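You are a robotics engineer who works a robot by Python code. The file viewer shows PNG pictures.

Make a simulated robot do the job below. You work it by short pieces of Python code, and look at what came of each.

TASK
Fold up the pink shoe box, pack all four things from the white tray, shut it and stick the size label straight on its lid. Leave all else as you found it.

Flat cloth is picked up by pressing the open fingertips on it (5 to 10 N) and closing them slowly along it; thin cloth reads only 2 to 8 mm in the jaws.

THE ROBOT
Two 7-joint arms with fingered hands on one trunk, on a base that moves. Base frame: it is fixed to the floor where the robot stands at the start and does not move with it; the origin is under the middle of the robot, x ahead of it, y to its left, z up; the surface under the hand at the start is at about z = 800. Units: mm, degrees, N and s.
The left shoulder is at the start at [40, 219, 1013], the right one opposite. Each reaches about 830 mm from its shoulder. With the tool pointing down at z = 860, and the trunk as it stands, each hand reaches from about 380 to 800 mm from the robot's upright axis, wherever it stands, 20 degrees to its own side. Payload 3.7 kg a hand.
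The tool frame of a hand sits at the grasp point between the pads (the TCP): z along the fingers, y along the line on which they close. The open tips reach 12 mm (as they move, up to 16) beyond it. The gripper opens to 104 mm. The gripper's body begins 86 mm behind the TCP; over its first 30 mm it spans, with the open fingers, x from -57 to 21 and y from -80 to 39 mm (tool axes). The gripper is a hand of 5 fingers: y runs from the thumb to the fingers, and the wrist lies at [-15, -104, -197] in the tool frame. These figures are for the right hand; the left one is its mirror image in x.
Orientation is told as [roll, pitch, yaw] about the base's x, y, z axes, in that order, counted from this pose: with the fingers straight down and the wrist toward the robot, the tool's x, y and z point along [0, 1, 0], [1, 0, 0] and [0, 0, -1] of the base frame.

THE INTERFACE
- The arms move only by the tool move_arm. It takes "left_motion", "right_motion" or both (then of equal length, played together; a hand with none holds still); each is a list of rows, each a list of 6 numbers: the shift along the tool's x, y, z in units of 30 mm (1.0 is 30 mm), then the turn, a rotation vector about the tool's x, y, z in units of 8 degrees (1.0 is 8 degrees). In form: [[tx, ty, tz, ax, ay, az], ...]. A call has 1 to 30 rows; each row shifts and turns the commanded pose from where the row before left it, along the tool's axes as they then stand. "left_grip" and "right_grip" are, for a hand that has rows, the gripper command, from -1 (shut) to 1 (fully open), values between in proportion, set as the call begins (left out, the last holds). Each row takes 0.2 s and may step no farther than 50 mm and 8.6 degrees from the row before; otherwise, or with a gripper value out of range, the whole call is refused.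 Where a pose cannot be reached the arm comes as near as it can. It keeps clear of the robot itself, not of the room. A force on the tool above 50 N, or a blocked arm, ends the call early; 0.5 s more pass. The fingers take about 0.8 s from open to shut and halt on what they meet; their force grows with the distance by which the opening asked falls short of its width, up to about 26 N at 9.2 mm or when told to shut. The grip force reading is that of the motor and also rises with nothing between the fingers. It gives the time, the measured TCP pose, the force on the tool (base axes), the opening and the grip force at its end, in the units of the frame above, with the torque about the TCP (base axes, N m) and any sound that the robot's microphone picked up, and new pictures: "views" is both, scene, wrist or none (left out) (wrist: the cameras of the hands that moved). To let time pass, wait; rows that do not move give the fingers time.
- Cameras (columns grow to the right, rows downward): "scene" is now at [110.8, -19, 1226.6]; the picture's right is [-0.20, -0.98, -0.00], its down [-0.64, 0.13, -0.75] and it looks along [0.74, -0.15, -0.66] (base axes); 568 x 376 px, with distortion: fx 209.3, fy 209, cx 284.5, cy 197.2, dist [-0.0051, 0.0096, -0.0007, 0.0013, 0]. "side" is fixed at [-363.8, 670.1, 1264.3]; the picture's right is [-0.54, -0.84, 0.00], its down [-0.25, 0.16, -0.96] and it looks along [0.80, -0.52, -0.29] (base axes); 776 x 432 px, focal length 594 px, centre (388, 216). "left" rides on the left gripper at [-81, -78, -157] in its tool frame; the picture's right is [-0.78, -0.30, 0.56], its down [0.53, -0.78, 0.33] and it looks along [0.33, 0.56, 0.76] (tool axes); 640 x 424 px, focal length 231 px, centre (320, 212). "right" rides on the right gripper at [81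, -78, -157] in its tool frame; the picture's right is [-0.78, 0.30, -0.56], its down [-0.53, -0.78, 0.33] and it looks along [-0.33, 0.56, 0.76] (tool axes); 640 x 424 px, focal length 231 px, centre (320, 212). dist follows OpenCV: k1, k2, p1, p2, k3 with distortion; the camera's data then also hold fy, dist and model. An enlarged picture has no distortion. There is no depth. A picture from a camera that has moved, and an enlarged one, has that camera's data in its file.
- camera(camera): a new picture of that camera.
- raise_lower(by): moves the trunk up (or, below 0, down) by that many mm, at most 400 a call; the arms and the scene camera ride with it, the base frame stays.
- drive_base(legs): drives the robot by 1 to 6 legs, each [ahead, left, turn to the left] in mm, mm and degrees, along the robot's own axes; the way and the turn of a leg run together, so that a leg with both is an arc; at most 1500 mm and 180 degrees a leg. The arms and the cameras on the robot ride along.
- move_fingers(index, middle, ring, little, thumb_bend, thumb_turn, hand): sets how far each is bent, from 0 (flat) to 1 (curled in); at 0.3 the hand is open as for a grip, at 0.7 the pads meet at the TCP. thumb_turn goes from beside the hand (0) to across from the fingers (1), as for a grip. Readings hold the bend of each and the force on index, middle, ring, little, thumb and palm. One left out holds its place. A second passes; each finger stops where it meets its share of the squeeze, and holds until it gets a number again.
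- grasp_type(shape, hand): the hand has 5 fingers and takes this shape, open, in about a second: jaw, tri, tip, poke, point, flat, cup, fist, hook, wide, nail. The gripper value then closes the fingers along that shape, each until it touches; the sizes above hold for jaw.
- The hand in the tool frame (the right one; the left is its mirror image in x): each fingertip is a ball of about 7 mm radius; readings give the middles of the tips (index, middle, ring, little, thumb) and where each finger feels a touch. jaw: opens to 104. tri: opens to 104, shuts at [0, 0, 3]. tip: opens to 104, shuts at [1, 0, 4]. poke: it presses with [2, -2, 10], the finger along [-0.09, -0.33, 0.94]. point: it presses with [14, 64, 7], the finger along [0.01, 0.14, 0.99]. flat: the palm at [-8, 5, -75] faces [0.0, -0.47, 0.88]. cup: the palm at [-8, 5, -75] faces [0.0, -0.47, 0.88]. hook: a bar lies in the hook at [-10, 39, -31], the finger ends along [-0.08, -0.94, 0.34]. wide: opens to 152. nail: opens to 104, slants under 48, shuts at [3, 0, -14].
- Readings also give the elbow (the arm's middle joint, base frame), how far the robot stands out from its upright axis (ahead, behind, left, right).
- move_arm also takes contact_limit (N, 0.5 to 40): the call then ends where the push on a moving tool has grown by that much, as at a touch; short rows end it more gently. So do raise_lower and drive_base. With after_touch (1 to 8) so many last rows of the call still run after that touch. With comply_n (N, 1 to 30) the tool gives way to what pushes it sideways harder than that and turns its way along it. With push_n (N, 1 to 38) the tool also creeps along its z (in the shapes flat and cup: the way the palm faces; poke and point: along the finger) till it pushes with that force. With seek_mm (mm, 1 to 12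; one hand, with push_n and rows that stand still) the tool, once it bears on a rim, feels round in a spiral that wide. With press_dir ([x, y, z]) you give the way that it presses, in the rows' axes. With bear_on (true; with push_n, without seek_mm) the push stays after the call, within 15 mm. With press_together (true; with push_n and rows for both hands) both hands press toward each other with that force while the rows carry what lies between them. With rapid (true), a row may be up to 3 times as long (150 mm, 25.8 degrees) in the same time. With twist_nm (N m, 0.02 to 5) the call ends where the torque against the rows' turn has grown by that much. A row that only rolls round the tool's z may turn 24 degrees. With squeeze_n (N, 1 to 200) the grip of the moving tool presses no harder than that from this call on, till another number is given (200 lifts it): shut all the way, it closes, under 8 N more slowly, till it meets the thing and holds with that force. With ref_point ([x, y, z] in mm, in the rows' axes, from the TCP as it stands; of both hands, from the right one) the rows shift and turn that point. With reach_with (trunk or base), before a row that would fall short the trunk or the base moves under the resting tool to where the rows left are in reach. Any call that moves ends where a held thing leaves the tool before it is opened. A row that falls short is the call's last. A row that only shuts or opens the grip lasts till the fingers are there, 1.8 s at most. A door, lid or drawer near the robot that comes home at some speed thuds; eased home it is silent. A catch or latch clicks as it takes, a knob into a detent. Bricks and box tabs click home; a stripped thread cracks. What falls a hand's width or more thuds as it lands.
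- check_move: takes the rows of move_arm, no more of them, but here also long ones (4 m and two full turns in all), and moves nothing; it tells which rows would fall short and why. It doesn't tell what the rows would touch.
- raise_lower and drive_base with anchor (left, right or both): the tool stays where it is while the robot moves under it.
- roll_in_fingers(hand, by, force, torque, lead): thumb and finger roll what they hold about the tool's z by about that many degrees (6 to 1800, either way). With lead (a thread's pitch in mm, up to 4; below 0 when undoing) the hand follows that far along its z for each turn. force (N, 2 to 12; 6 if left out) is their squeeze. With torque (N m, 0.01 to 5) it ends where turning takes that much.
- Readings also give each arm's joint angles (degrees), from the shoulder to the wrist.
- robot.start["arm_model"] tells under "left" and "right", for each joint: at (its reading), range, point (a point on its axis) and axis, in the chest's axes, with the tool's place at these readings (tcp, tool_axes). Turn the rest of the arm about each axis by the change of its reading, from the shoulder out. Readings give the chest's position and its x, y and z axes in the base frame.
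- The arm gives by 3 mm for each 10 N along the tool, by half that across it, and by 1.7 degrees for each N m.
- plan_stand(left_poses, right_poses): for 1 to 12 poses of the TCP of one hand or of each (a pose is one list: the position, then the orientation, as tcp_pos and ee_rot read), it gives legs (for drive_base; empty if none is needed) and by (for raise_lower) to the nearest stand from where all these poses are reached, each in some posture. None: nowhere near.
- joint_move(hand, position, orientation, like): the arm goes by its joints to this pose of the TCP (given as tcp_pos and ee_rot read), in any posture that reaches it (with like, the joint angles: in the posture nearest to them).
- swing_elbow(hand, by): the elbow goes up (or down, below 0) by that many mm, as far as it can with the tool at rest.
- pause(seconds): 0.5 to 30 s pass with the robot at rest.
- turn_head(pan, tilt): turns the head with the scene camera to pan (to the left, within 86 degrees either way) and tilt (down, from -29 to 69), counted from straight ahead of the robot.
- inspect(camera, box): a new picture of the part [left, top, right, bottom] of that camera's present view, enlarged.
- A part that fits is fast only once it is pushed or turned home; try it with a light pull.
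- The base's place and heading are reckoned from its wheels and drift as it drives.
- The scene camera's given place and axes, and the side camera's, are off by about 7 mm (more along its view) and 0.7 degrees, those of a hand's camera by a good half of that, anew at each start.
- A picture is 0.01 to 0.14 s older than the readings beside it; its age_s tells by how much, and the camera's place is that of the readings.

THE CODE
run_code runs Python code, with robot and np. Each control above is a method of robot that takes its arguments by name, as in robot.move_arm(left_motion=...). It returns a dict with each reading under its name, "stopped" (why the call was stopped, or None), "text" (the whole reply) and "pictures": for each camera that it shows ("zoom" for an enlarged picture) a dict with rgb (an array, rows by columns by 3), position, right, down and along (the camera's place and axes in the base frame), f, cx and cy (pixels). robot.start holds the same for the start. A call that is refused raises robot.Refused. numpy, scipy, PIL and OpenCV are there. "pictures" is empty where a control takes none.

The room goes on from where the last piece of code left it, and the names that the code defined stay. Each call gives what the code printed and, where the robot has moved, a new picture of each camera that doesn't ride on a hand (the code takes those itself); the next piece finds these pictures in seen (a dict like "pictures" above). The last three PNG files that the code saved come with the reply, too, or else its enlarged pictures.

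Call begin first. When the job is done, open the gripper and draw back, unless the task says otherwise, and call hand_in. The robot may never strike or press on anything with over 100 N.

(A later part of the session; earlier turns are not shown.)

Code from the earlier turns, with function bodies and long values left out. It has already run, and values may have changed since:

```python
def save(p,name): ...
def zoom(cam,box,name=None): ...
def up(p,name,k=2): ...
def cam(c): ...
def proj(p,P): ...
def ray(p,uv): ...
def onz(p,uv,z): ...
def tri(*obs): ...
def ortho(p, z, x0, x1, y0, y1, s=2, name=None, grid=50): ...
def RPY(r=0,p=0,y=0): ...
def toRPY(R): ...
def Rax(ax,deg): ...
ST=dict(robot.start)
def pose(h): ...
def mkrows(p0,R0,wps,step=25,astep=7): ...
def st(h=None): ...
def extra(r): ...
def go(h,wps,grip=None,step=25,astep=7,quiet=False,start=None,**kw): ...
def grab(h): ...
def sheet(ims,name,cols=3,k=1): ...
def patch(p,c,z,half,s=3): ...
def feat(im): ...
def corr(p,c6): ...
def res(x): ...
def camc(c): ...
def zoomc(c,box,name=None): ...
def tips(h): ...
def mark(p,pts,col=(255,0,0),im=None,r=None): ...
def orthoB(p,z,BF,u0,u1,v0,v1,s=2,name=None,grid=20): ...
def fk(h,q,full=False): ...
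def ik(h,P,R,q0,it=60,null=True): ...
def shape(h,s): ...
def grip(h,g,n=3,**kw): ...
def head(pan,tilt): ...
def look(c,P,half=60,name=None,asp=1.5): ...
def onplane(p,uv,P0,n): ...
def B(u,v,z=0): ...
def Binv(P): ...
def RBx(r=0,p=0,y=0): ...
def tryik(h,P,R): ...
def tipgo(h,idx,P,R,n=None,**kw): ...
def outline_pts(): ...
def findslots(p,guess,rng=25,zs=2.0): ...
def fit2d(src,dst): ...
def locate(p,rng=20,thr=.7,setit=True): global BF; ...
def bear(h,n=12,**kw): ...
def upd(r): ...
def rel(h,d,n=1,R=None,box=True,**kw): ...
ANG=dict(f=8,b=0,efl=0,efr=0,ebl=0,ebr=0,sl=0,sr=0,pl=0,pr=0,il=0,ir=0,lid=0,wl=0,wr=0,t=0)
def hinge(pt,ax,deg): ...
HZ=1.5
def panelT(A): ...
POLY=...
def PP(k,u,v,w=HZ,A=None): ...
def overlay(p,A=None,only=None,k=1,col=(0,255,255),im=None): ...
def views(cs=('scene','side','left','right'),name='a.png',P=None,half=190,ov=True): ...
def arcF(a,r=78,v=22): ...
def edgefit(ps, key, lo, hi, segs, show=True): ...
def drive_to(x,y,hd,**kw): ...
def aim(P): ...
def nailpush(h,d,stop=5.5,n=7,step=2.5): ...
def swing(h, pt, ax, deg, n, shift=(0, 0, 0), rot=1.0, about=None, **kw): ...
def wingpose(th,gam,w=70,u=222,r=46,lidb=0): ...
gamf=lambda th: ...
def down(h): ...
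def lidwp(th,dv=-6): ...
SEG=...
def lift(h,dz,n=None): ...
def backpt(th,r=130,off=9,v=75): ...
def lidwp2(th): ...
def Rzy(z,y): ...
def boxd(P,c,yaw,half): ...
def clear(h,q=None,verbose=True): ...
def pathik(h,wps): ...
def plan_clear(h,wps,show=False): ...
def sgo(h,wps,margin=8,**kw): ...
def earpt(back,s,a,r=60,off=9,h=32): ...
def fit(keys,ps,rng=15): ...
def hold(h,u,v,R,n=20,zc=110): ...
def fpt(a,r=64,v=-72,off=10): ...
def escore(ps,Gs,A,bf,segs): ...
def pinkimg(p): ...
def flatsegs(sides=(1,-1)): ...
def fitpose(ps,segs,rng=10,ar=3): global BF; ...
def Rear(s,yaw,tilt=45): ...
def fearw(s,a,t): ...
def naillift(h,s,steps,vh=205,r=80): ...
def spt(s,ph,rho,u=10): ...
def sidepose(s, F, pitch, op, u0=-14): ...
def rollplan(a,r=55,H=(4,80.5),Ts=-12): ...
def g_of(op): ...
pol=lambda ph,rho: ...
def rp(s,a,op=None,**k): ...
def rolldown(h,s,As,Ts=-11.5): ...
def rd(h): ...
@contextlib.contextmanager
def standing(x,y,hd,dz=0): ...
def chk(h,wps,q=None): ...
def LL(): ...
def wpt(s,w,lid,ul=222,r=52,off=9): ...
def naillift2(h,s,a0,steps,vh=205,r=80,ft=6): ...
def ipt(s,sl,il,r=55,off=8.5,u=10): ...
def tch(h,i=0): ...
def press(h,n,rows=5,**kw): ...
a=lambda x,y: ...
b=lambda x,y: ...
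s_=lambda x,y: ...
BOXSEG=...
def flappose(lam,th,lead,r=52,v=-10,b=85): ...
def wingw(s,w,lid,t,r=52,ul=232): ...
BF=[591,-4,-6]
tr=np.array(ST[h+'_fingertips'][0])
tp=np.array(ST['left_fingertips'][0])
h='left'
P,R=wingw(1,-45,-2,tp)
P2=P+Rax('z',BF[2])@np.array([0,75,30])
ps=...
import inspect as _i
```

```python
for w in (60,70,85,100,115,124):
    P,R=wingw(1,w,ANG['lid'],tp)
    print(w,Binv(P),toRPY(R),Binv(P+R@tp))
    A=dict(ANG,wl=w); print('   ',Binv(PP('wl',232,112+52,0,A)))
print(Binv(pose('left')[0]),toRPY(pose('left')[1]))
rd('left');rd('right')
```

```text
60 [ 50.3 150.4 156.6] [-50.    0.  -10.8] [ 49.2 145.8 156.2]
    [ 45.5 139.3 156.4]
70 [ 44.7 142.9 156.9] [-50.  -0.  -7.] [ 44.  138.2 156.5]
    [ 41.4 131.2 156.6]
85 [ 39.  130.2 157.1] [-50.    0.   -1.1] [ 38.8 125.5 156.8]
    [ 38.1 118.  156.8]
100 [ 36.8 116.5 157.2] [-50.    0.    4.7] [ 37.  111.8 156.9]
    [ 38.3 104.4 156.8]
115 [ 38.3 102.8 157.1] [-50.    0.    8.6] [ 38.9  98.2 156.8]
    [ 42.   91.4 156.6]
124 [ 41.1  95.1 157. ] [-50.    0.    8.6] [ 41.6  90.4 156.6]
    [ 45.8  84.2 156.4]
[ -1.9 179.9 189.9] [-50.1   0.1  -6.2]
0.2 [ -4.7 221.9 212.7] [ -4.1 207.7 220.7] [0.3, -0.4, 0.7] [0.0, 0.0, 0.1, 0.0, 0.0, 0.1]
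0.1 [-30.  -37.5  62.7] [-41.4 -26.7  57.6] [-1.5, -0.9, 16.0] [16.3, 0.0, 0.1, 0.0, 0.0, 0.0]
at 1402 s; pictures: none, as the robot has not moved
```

```python
P,R=wingw(1,65,ANG['lid'],tp)
go('left',[(P,R)],quiet=True); rd('left')
for w in (80,90,100,108,116,123):
    go('left',[wingw(1,w,ANG['lid'],tp)],quiet=True,step=8); print(w,end=' '); rd('left')
r=robot.pause(seconds=2); upd(r); rd('left')
views(('scene','left'),P=B(20,0,130),half=220,ov=False)
```

```text
0.2 [ 47.4 189.9 178.9] [ 47.3 175.8 186.9] [0.6, -0.9, -0.9] [0.0, 0.0, 0.0, 0.0, 0.0, 0.0]
80 0.2 [ 35.  175.8 179.5] [ 36.4 161.7 187.6] [-0.4, -1.0, -0.8] [0.0, 0.1, 0.0, 0.1, 0.1, 0.0]
90 0.2 [ 30.4 167.1 180.5] [ 32.6 153.1 188.5] [-0.7, 0.6, -0.4] [0.2, 0.1, 0.0, 0.0, 0.0, 0.0]
100 0.2 [ 25.  156.1 181.3] [ 28.3 142.4 189.2] [-0.2, 1.5, 0.3] [0.6, 0.1, 0.0, 0.0, 0.0, 0.1]
108 0.2 [ 23.5 149.9 178.5] [ 27.4 136.3 186.5] [-0.7, 0.6, 1.0] [1.2, 0.0, 0.0, 0.0, 0.1, 0.1]
116 0.2 [ 25.9 142.3 180.5] [ 30.  128.8 188.5] [-0.6, 1.1, -0.2] [1.2, 0.0, 0.1, 0.0, 0.0, 0.0]
123 0.2 [ 27.1 134.3 180.4] [ 31.2 120.9 188.5] [0.2, 1.8, -0.3] [1.6, 0.0, 0.0, 0.0, 0.0, 0.0]
0.2 [ 27.4 134.4 180.2] [ 31.5 120.9 188.3] [-1.3, 0.7, 0.1] [1.7, 0.1, 0.0, 0.1, 0.0, 0.0]
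at 1410 s; pictures: scene, side, a.png
```

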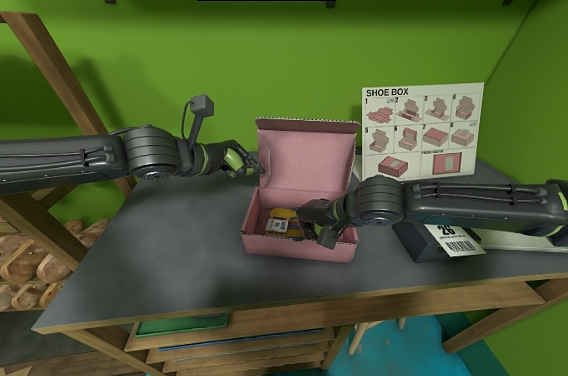

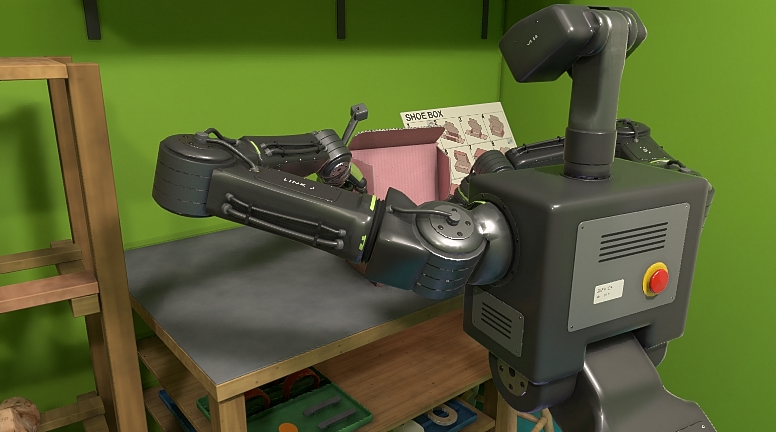

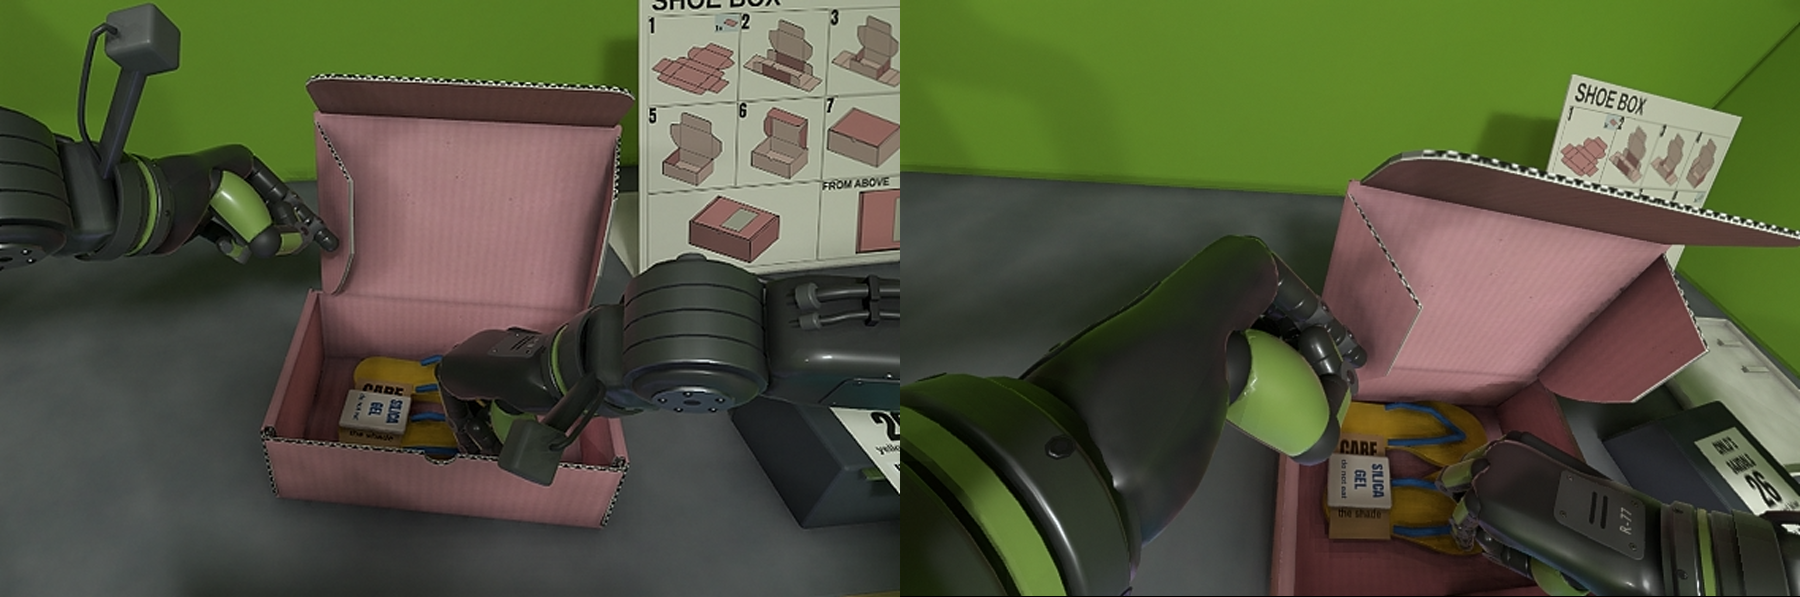

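```python
go('left',[wingw(1,w,ANG['lid'],tp) for w in (110,95,80,65)],quiet=True,step=12)
go('left',[(B(0,180,190),wingw(1,70,ANG['lid'],tp)[1])],quiet=True)
r=robot.pause(seconds=2); upd(r)
ps=[look('scene',B(20,0,110),200),camc('left'),camc('right')]
print(fit(['wl'],ps,10)); print(fit(['wr'],ps,10)); print(ANG)
views(('scene','left'),P=B(20,0,130),half=220,ov=True)
```

```text
{'wl': 91.0}
None
{'wr': 107.0}
None
{'f': 86, 'b': 85.0, 'efl': 90, 'efr': 90, 'ebl': 90, 'ebr': 90, 'sl': 90, 'sr': 90, 'pl': 90, 'pr': 90, 'il': 90, 'ir': 90, 'lid': 2, 'wl': 91.0, 'wr': 107.0, 't': 60}
at 1415 s; pictures: scene, side, a.png
```

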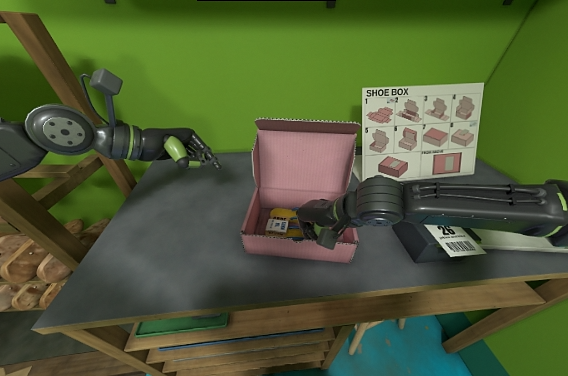

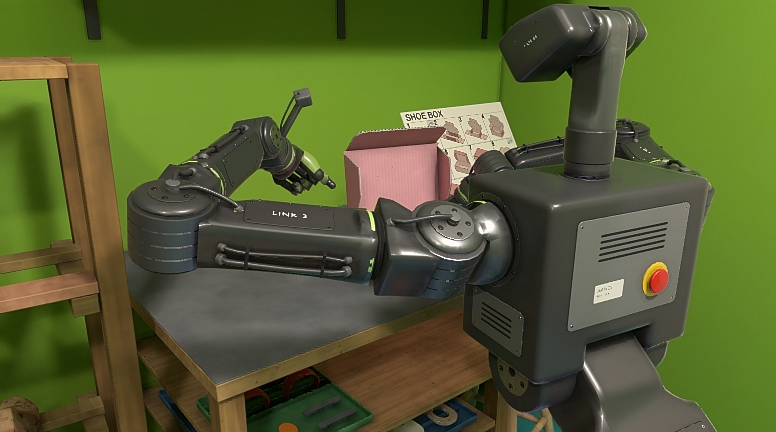

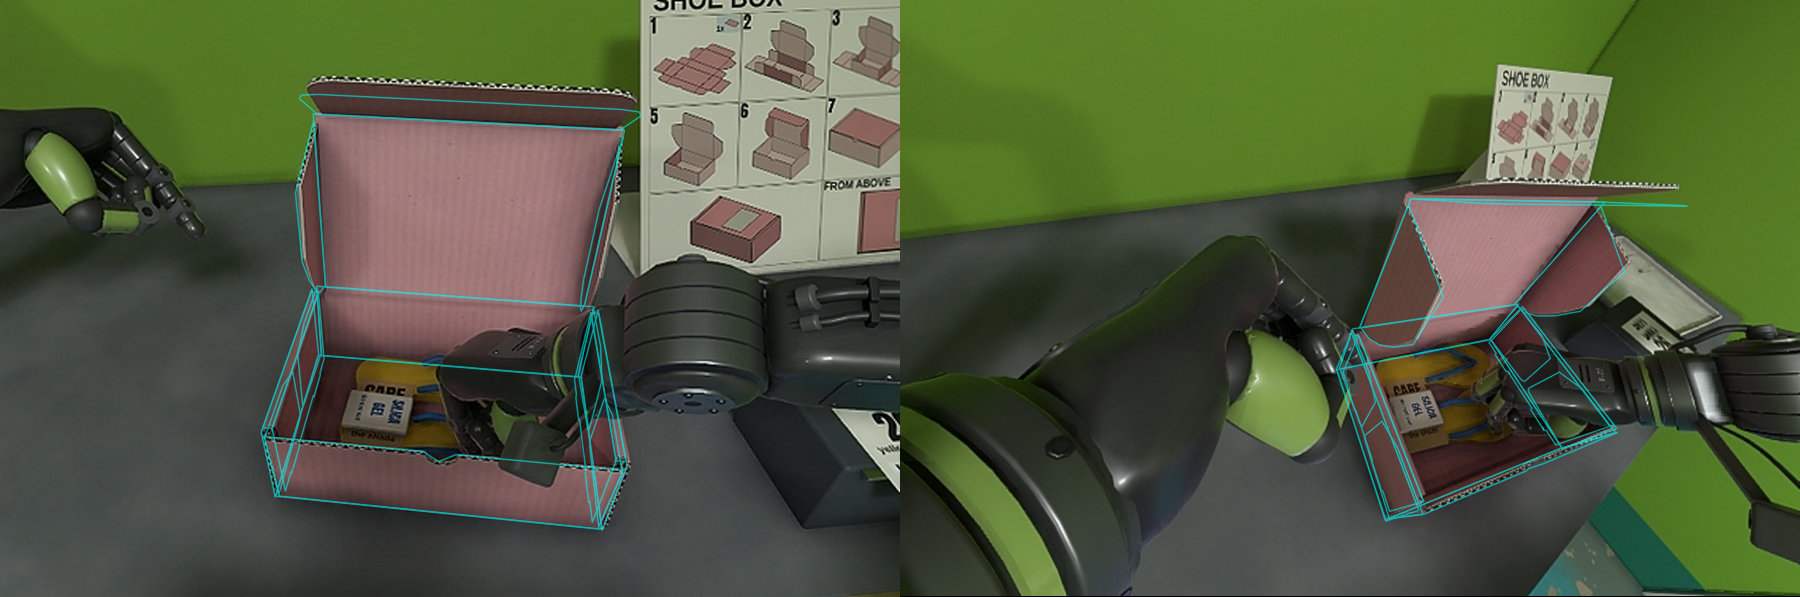

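```python
ANG['wr']=98
lift('right',130); rd('right')
P,R=pose('right'); print(Binv(P),toRPY(R))
go('right',[(B(-110,-60,190),R)],quiet=True); rd('right')
ps=[look('scene',B(20,0,110),200),camc('left'),camc('right')]
print(fitpose(ps,BOXSEG,6,2)); print(BF)
ANG['t']=52
fit(['lid','t'],ps,8); print(ANG)
views(('scene','left','right'),P=B(20,0,130),half=220,ov=True)
```

```text
R [556.6 -35.2 831.1] [ 0.  -3.  43.6] F [0.  0.4 0.3] op 0.1 ff [0.  0.1 0.1 0.  0.1 0.1] J [ 101   38 -100  120   70  -51   43]
   err [2.1 1.2 8.3] 0.5
0.1 [-29.  -38.7 190.7] [-40.1 -28.5 185.9] [0.6, -0.1, 0.3] [0.0, 0.0, 0.1, 0.1, 0.0, 0.0]
[-31.7 -27.6 144.9] [ 0.2 -3.6 43.4]
0.1 [-108.3  -72.   236.7] [-119.4  -61.7  231.8] [-0.5, -0.4, 0.4] [0.1, 0.0, 0.1, 0.0, 0.1, 0.0]
BF [595.8 -12.8  -6.4] was [593.4 -12.   -6.4] 696 747
None
[np.float64(595.8), np.float64(-12.775), np.float64(-6.365833333333334)]
{'lid': 3.0, 't': 52.0}
{'f': 86, 'b': 85.0, 'efl': 90, 'efr': 90, 'ebl': 90, 'ebr': 90, 'sl': 90, 'sr': 90, 'pl': 90, 'pr': 90, 'il': 90, 'ir': 90, 'lid': 3.0, 'wl': 91.0, 'wr': 98, 't': 52.0}
at 1420 s; pictures: scene, side, a.png
```

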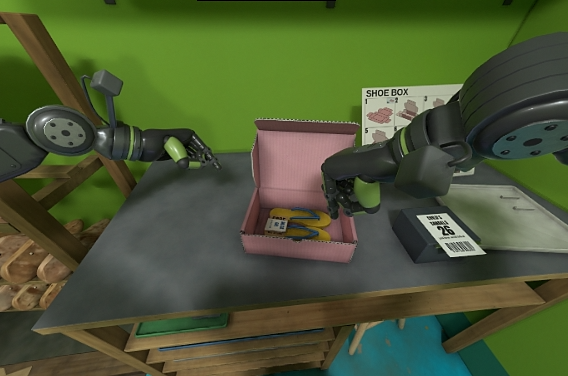

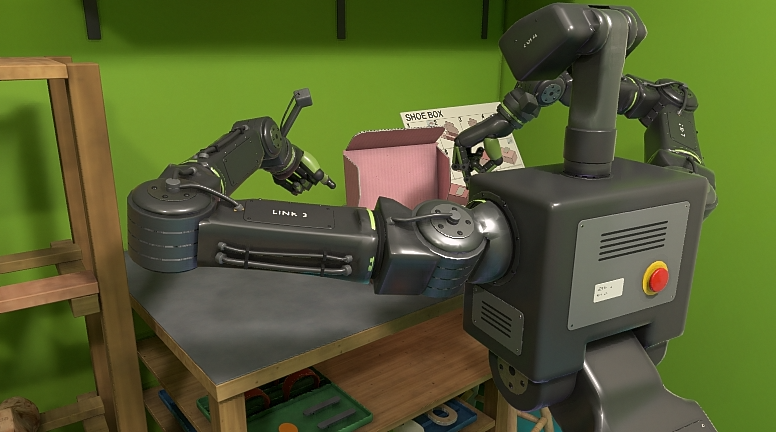

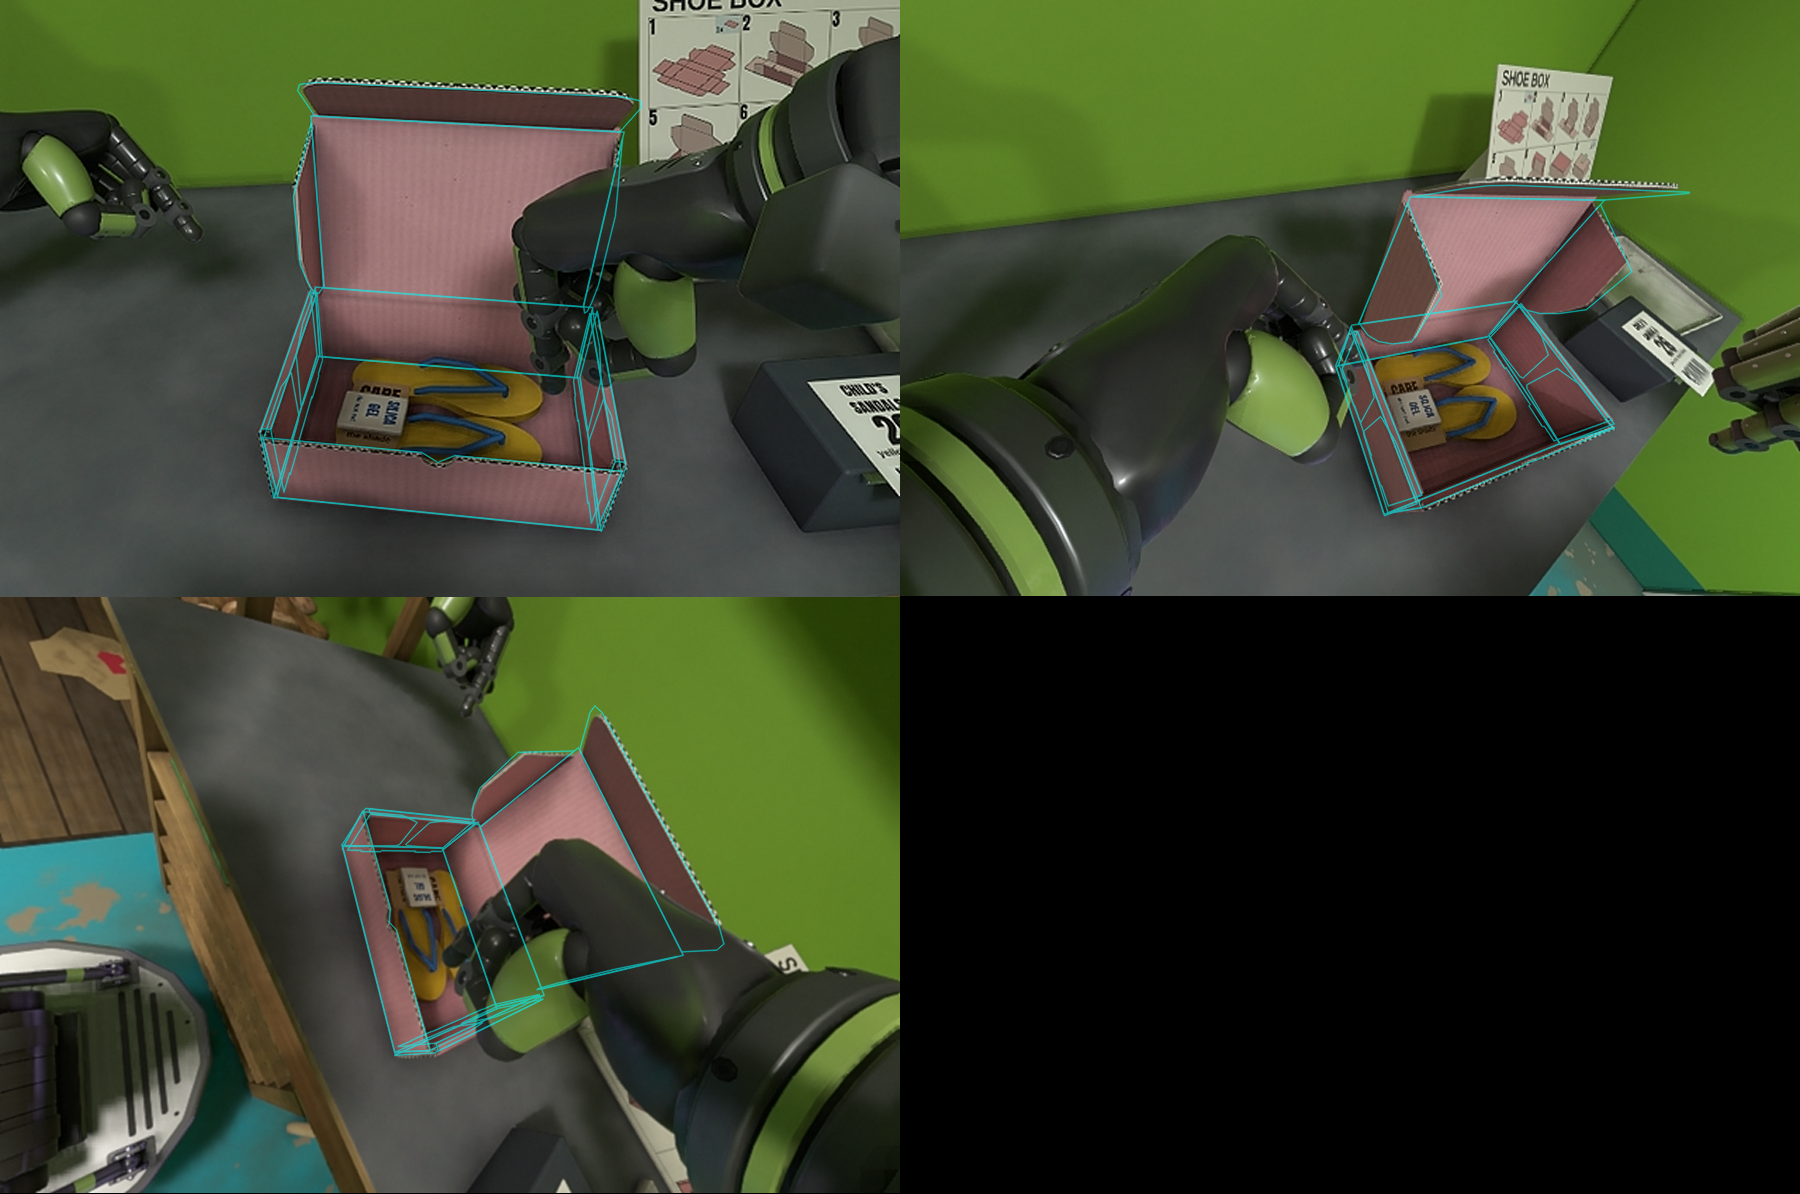

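```python
shape('right','jaw'); grip('right',g_of(70),4)
print(ST['right_fingertips'],ST['right_opening'],ST['trunk travel left (down, up)'])
def hinge(b=85): return np.array([79+78*np.cos(np.radians(b)),1.5+78*np.sin(np.radians(b))])
def thpt(lam,t,r,b=85,off=8.5):
    l=np.radians(lam);a=np.radians(lam+t)
    C=hinge(b)+154*np.array([-np.sin(l),np.cos(l)])
    return C+r*np.array([-np.sin(a),np.cos(a)])+off*np.array([np.cos(a),np.sin(a)])
tt=np.array(ST['right_fingertips'][4],float)
def thpose(lam,t,r,pitch,v=0,b=85,off=8.5,yaw=0):
    R=RBx(0,pitch,yaw); q=thpt(lam,t,r,b,off)
    return (B(q[0],v,q[1])-R@tt,R)
print(Binv(PP('t',311+45,0,0,ANG)),thpt(-2,52,45,off=0))
wps=[('pre',thpose(-2,50,45,-25,off=35))]+[(str(l),thpose(l,t,45,p)) for l,t,p in [(-2,50,-25),(10,62,-22),(30,62,-18),(50,62,-12),(50,100,-7),(68,100,-7)]]
chk('right',wps)
```

```text
[[5.8, 42.0, 3.6], [-10.9, 42.5, 2.9], [-27.6, 43.4, 1.2], [-43.1, 43.3, -13.1], [-0.2, -43.6, 2.8]] 69.8 [-245.0, 226.0]
Traceback (most recent call last):
  File "code179", line 12, in <module>
    print(Binv(PP('t',311+45,0,0,ANG)),thpt(-2,52,45,off=0))
               ~~^^^^^^^^^^^^^^^^^^^^
  File "code23", line 22, in PP
    q=panelT(A or ANG)[k]@np.array([u,v,w,1.]); return B(*q[:3])
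      ~~~~~~^^^^^^^^^^
  File "code23", line 7, in panelT
    T['f']=hinge([-79,0,HZ],'y',A['f']); T['b']=hinge([79,0,HZ],'y',-A['b']); T['lid']=T['b']@hinge([157,0,HZ],'y',-A['lid']); T['t']=T['lid']@hinge([311,0,HZ],'y',-A['t'])
           ~~~~~^^^^^^^^^^^^^^^^^^^^^^^
TypeError: hinge() takes from 0 to 1 positional arguments but 3 were given
at 1422 s; pictures: scene, side
```

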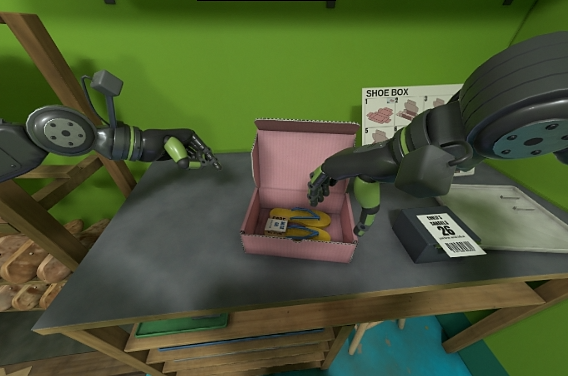

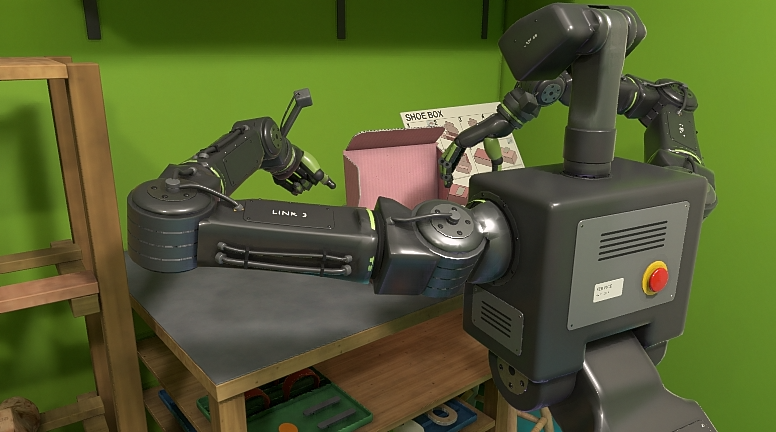

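```python
from scipy.spatial.transform import Rotation as _Ro
def hinge(p,ax,deg):
    T=np.eye(4); Rm=_Ro.from_euler(ax,deg,degrees=True).as_matrix(); p=np.array(p,float)
    T[:3,:3]=Rm; T[:3,3]=p-Rm@p; return T
def lidhinge(b=85): return np.array([79+78*np.cos(np.radians(b)),1.5+78*np.sin(np.radians(b))])
def thpt(lam,t,r,b=85,off=8.5):
    l=np.radians(lam);a=np.radians(lam+t)
    C=lidhinge(b)+154*np.array([-np.sin(l),np.cos(l)])
    return C+r*np.array([-np.sin(a),np.cos(a)])+off*np.array([np.cos(a),np.sin(a)])
print(Binv(PP('t',311+45,0,1.5,ANG)),thpt(-2,52,45,off=0), Binv(PP('wl',232,164,0,dict(ANG,lid=2,wl=85))), Binv(PP('il',0,285,1.5,ANG)))
wps=[('pre',thpose(-2,50,45,-25,off=35))]+[(str(l),thpose(l,t,45,p)) for l,t,p in [(-2,50,-25),(10,62,-22),(30,62,-18),(50,62,-12),(50,100,-7),(68,100,-7)]]
chk('right',wps)
```

```text
[ 56.7   0.  262. ] [ 56.7 262. ] [ 38.1 118.  156.8] [  0.  116.5   2. ]
  pre [117  13 -81  82  56 -86  69] 0.0 0.0 sh-wr 486 (128, 'fore', 'shelf')
  -2 [115  15 -81  89  54 -89  73] 0.0 0.0 sh-wr 463 (154, 'fore', 'shelf')
  10 [119  17 -85  98  61 -91  80] 0.0 0.0 sh-wr 432 (180, 'wrist', 'shelf')
  30 [123  18 -89 108  68 -92  91] 0.0 0.0 sh-wr 390 (227, 'wrist', 'shelf')
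  50 [122  18 -92 116  73 -91  99] 0.0 0.0 sh-wr 358 (230, 'upper', 'disp')
  50 [117  18 -93 112  72 -90  96] 0.0 0.0 sh-wr 374 (209, 'upper', 'disp')
  68 [111  17 -95 118  66 -91 102] 0.0 0.0 sh-wr 351 (161, 'wrist', 'table')
at 1422 s; pictures: none, as the robot has not moved
```

```python
print([ (j['range']) for j in robot.start['arm_model']['right']['joints']] if 'joints' in robot.start['arm_model']['right'] else robot.start['arm_model']['right'].keys())
Pp,Rp=thpose(-2,50,45,-25,off=35)
print(Binv(Pp))
sgo('right',[(B(-70,-30,290),RBx(0,-20,15)),(B(0,0,325),Rp),(Pp,Rp)])
rd('right')
views(('scene','left','right','side'),P=B(20,0,170),half=220,ov=False)
```

```text
dict_keys(['at', 'range', 'point', 'axis', 'slides', 'tcp', 'tool_axes'])
[119.5   0.2 310.2]
69.7 [159.6  -9.  325.7] [ 81.5   1.4 289.3] [-0.6, 0.3, 0.0] [0.1, 0.0, 0.0, 0.0, 0.0, 0.0]
at 1426 s; pictures: scene, side, a.png
```

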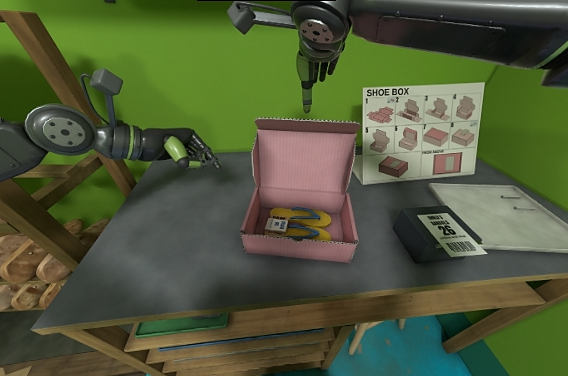

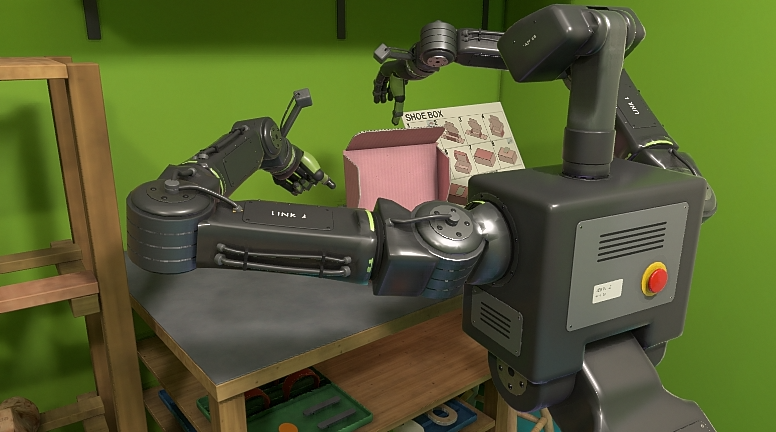

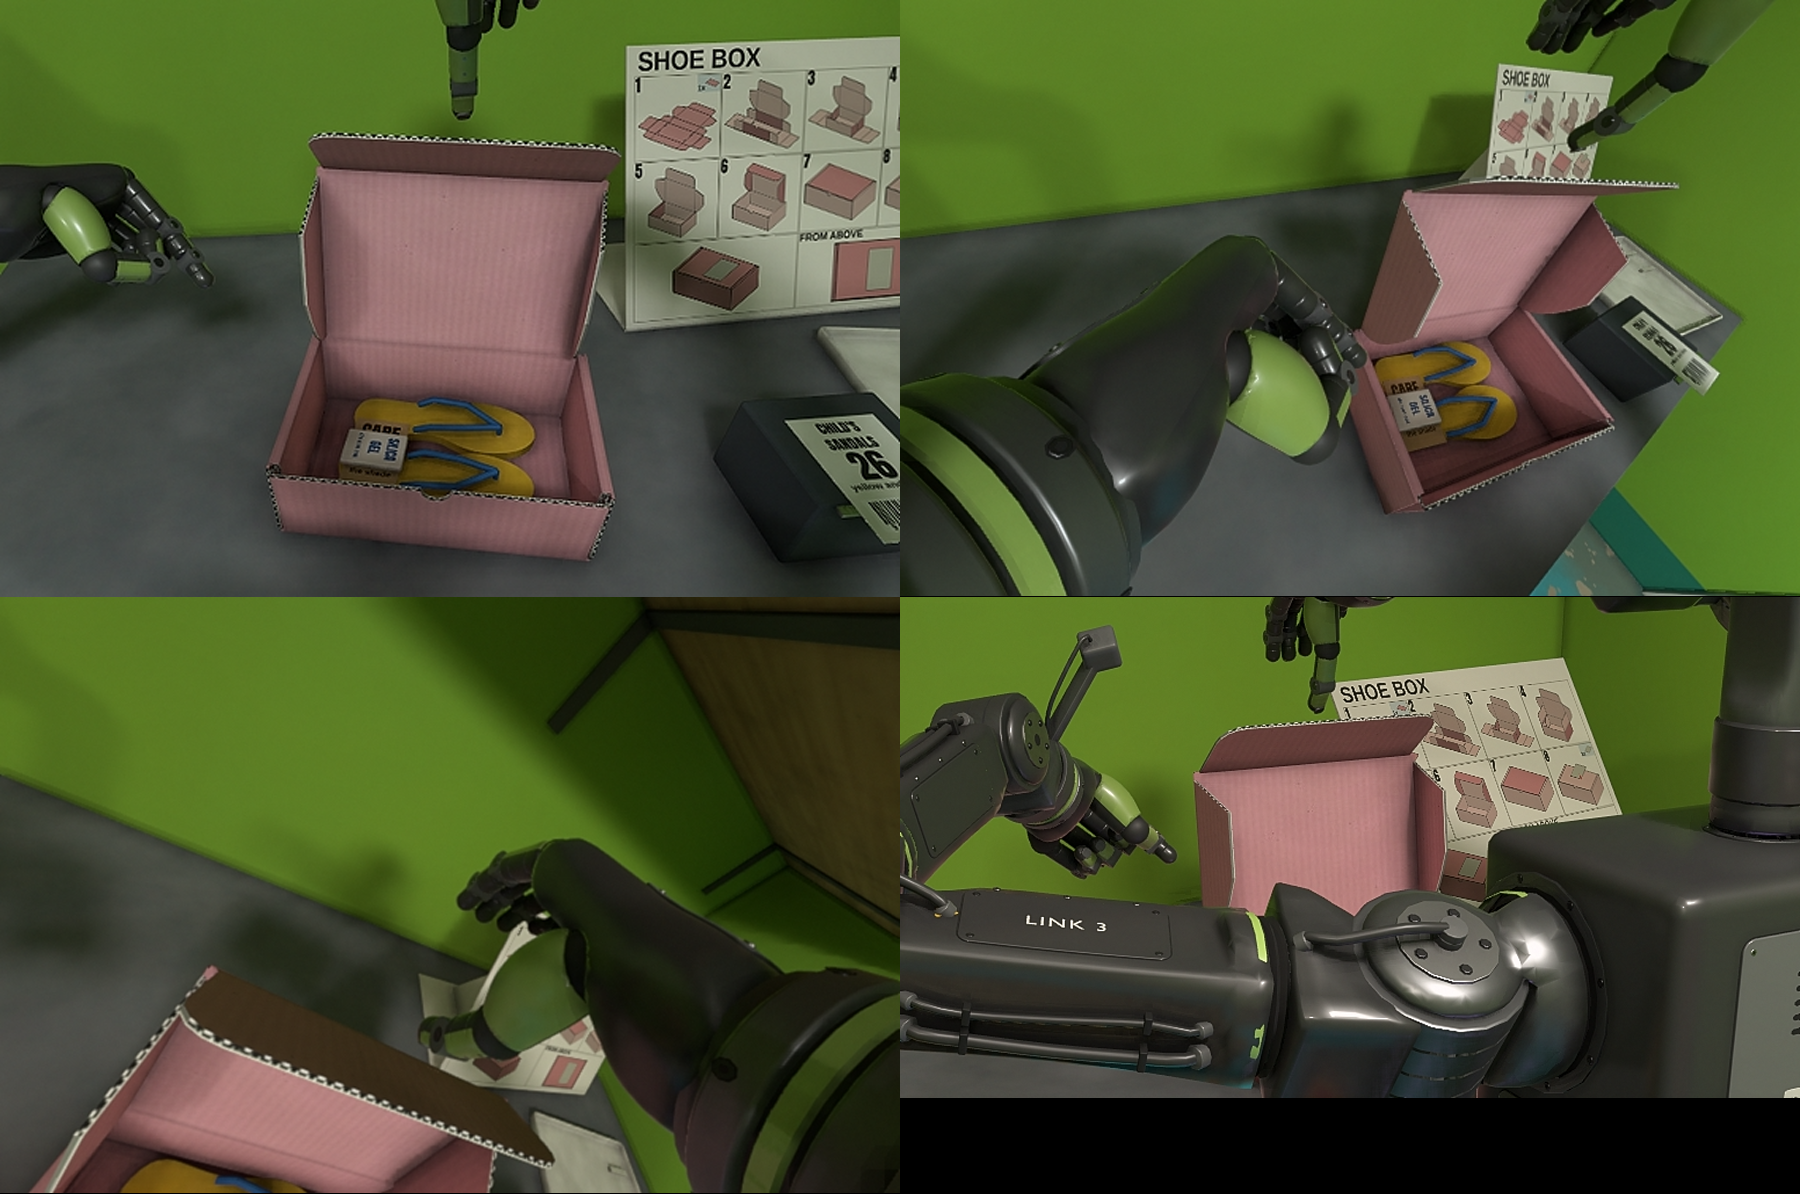

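```python
for l,t,p in [(-2,50,-25),(5,54,-24),(12,57,-22),(20,60,-20),(28,63,-18)]:
    go('right',[thpose(l,t,45,p)],quiet=True,step=8); print(l,end=' '); rd('right')
ANG['lid']=33;ANG['t']=63
views(('scene','left','right','side'),P=B(20,0,130),half=200,ov=True)
```

```text
-2 69.5 [141.1 -11.2 306.2] [ 63.   -0.7 269.8] [0.0, 0.5, 0.7] [0.0, 0.0, 0.0, 0.0, 0.3, 0.0]
5 69.2 [116.8 -10.2 296.8] [ 39.7   0.6 262.6] [0.9, 0.8, 0.0] [0.0, 0.1, 0.0, 0.0, 1.0, 0.0]
12 70.0 [ 96.1  -9.7 286.9] [ 17.2   2.1 255. ] [0.9, -0.1, 1.6] [0.0, 0.0, 0.1, 0.0, 0.8, 0.0]
20 68.1 [ 70.6 -12.1 270.1] [ -9.8  -0.7 242.3] [0.4, 0.5, 1.9] [0.0, 0.1, 0.1, 0.0, 1.1, 0.0]
28 68.1 [ 50.  -11.1 248.5] [-32.4  -0.1 221.3] [-0.6, 0.3, 1.0] [0.0, 0.0, 0.0, 0.0, 1.3, 0.0]
at 1432 s; pictures: scene, side, a.png
```

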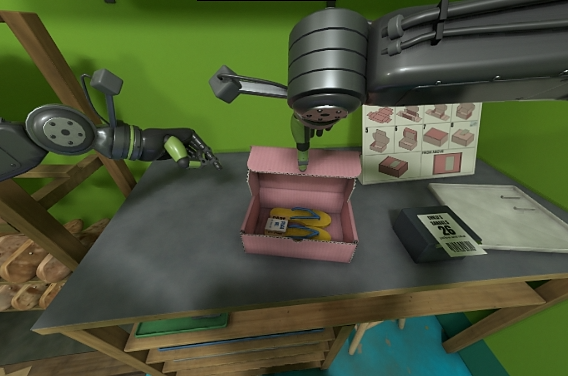

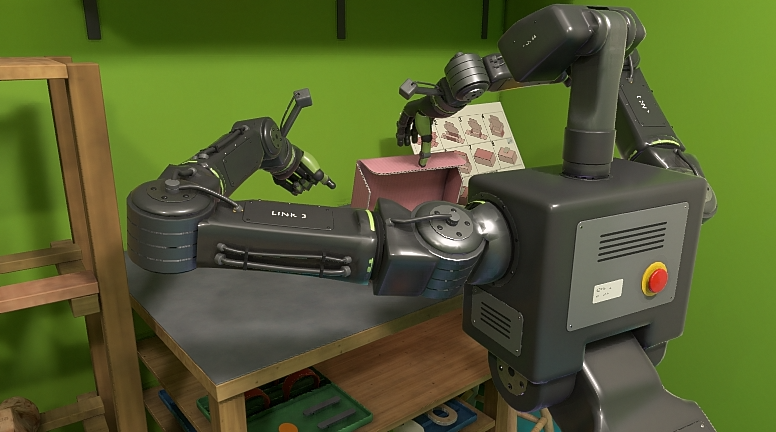

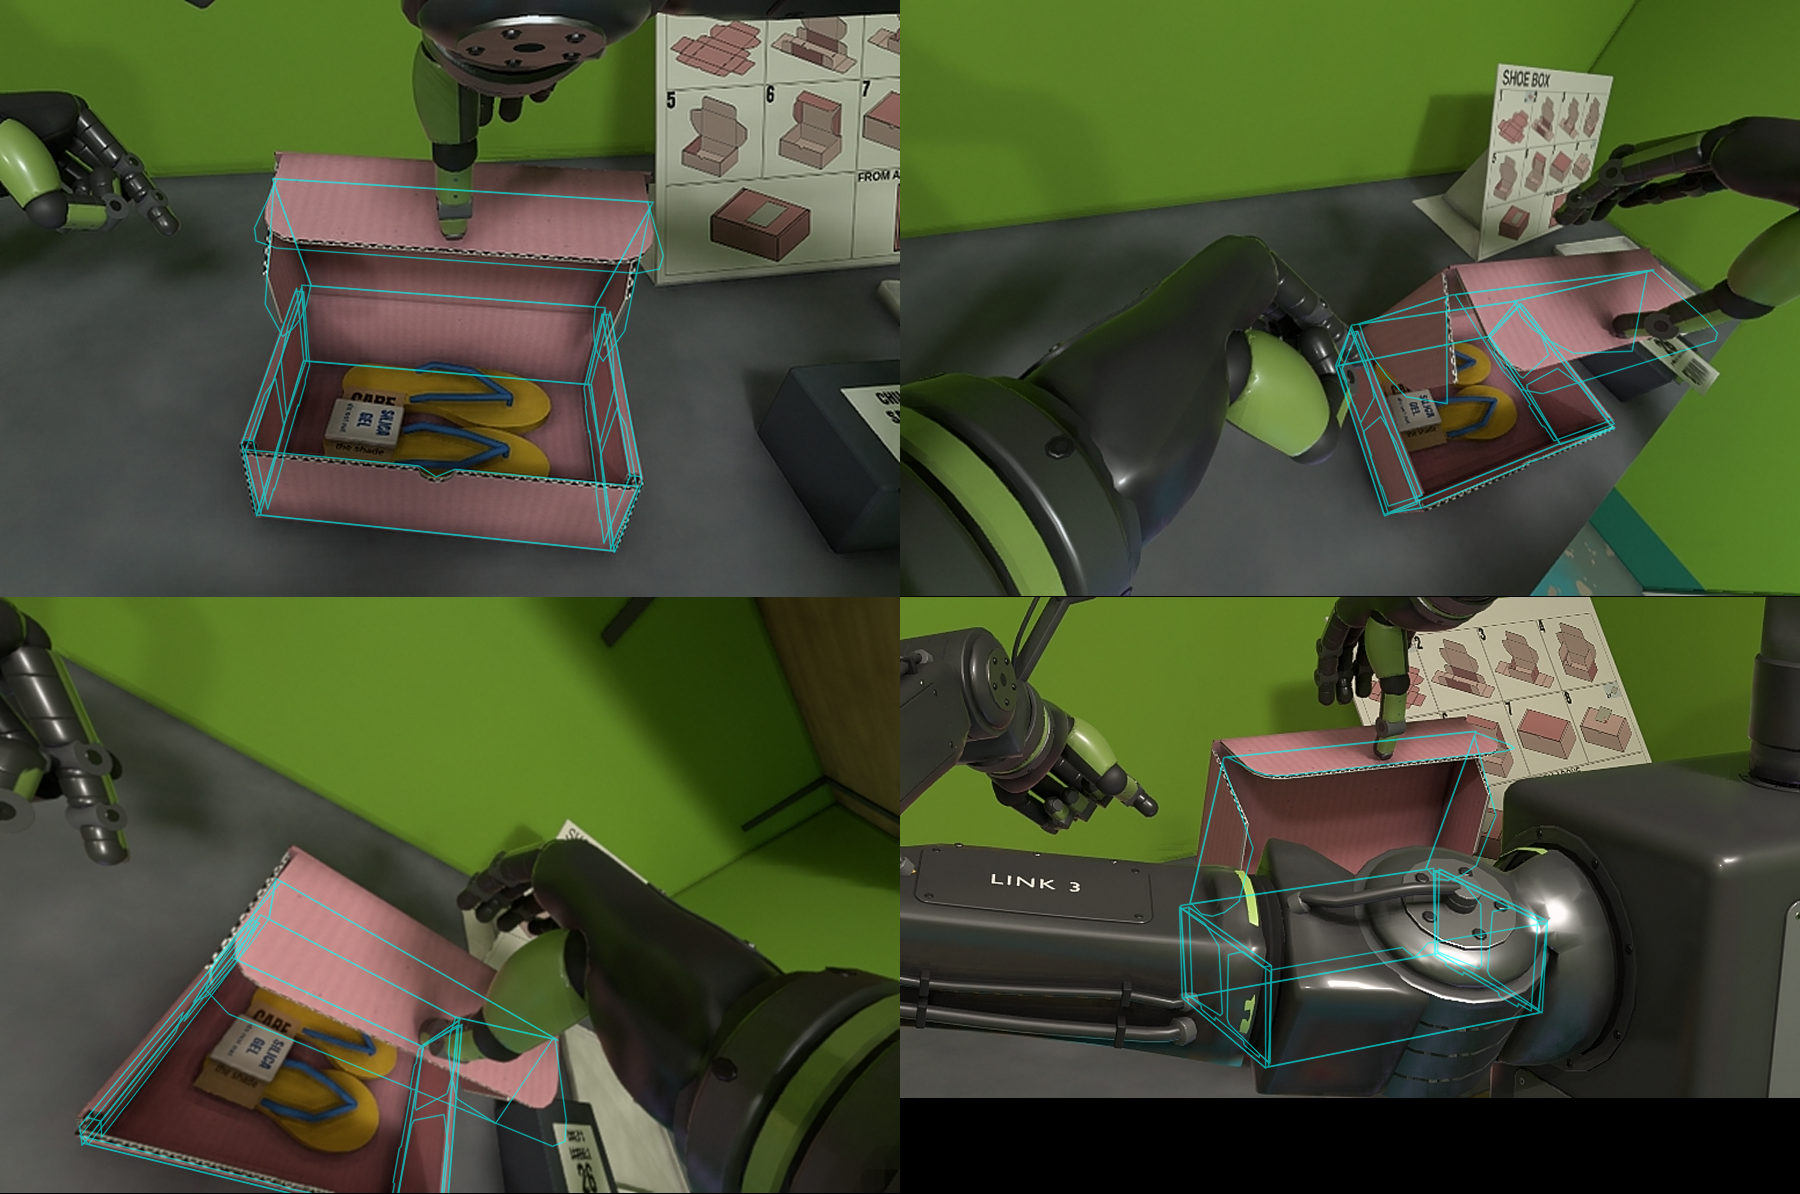

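```python
ANG['lid']=25;ANG['t']=80
ps=[look('scene',B(20,0,130),200),camc('left'),camc('right')]
fit(['lid','t'],ps,8); print(ANG['lid'],ANG['t'])
ims=[look('scene',B(50,112,100),60),look('scene',B(50,-112,100),60),look('left',B(50,112,100),80),look('right',B(30,112,100),80)]
sheet([overlay(ps[0]),overlay(ps[1])]+[p['rgb'] for p in ims],'a.png',2,1) if False else None
from PIL import Image
def grid(ims,name,cols=2,w=900):
    ims=[Image.fromarray(np.asarray(i)) if not isinstance(i,Image.Image) else i for i in ims]
    ims=[i.resize((w,int(i.height*w/i.width)),Image.LANCZOS) for i in ims]
    h=max(i.height for i in ims); rows=(len(ims)+cols-1)//cols
    o=Image.new('RGB',(w*cols,h*rows))
    for k,i in enumerate(ims): o.paste(i,((k%cols)*w,(k//cols)*h))
    o.save(name)
grid([overlay(ps[0]),overlay(ps[1])]+[p['rgb'] for p in ims],'a.png',2,800)
```

```text
{'lid': 26.0, 't': 83.0}
26.0 83.0
at 1432 s; pictures: a.png
```

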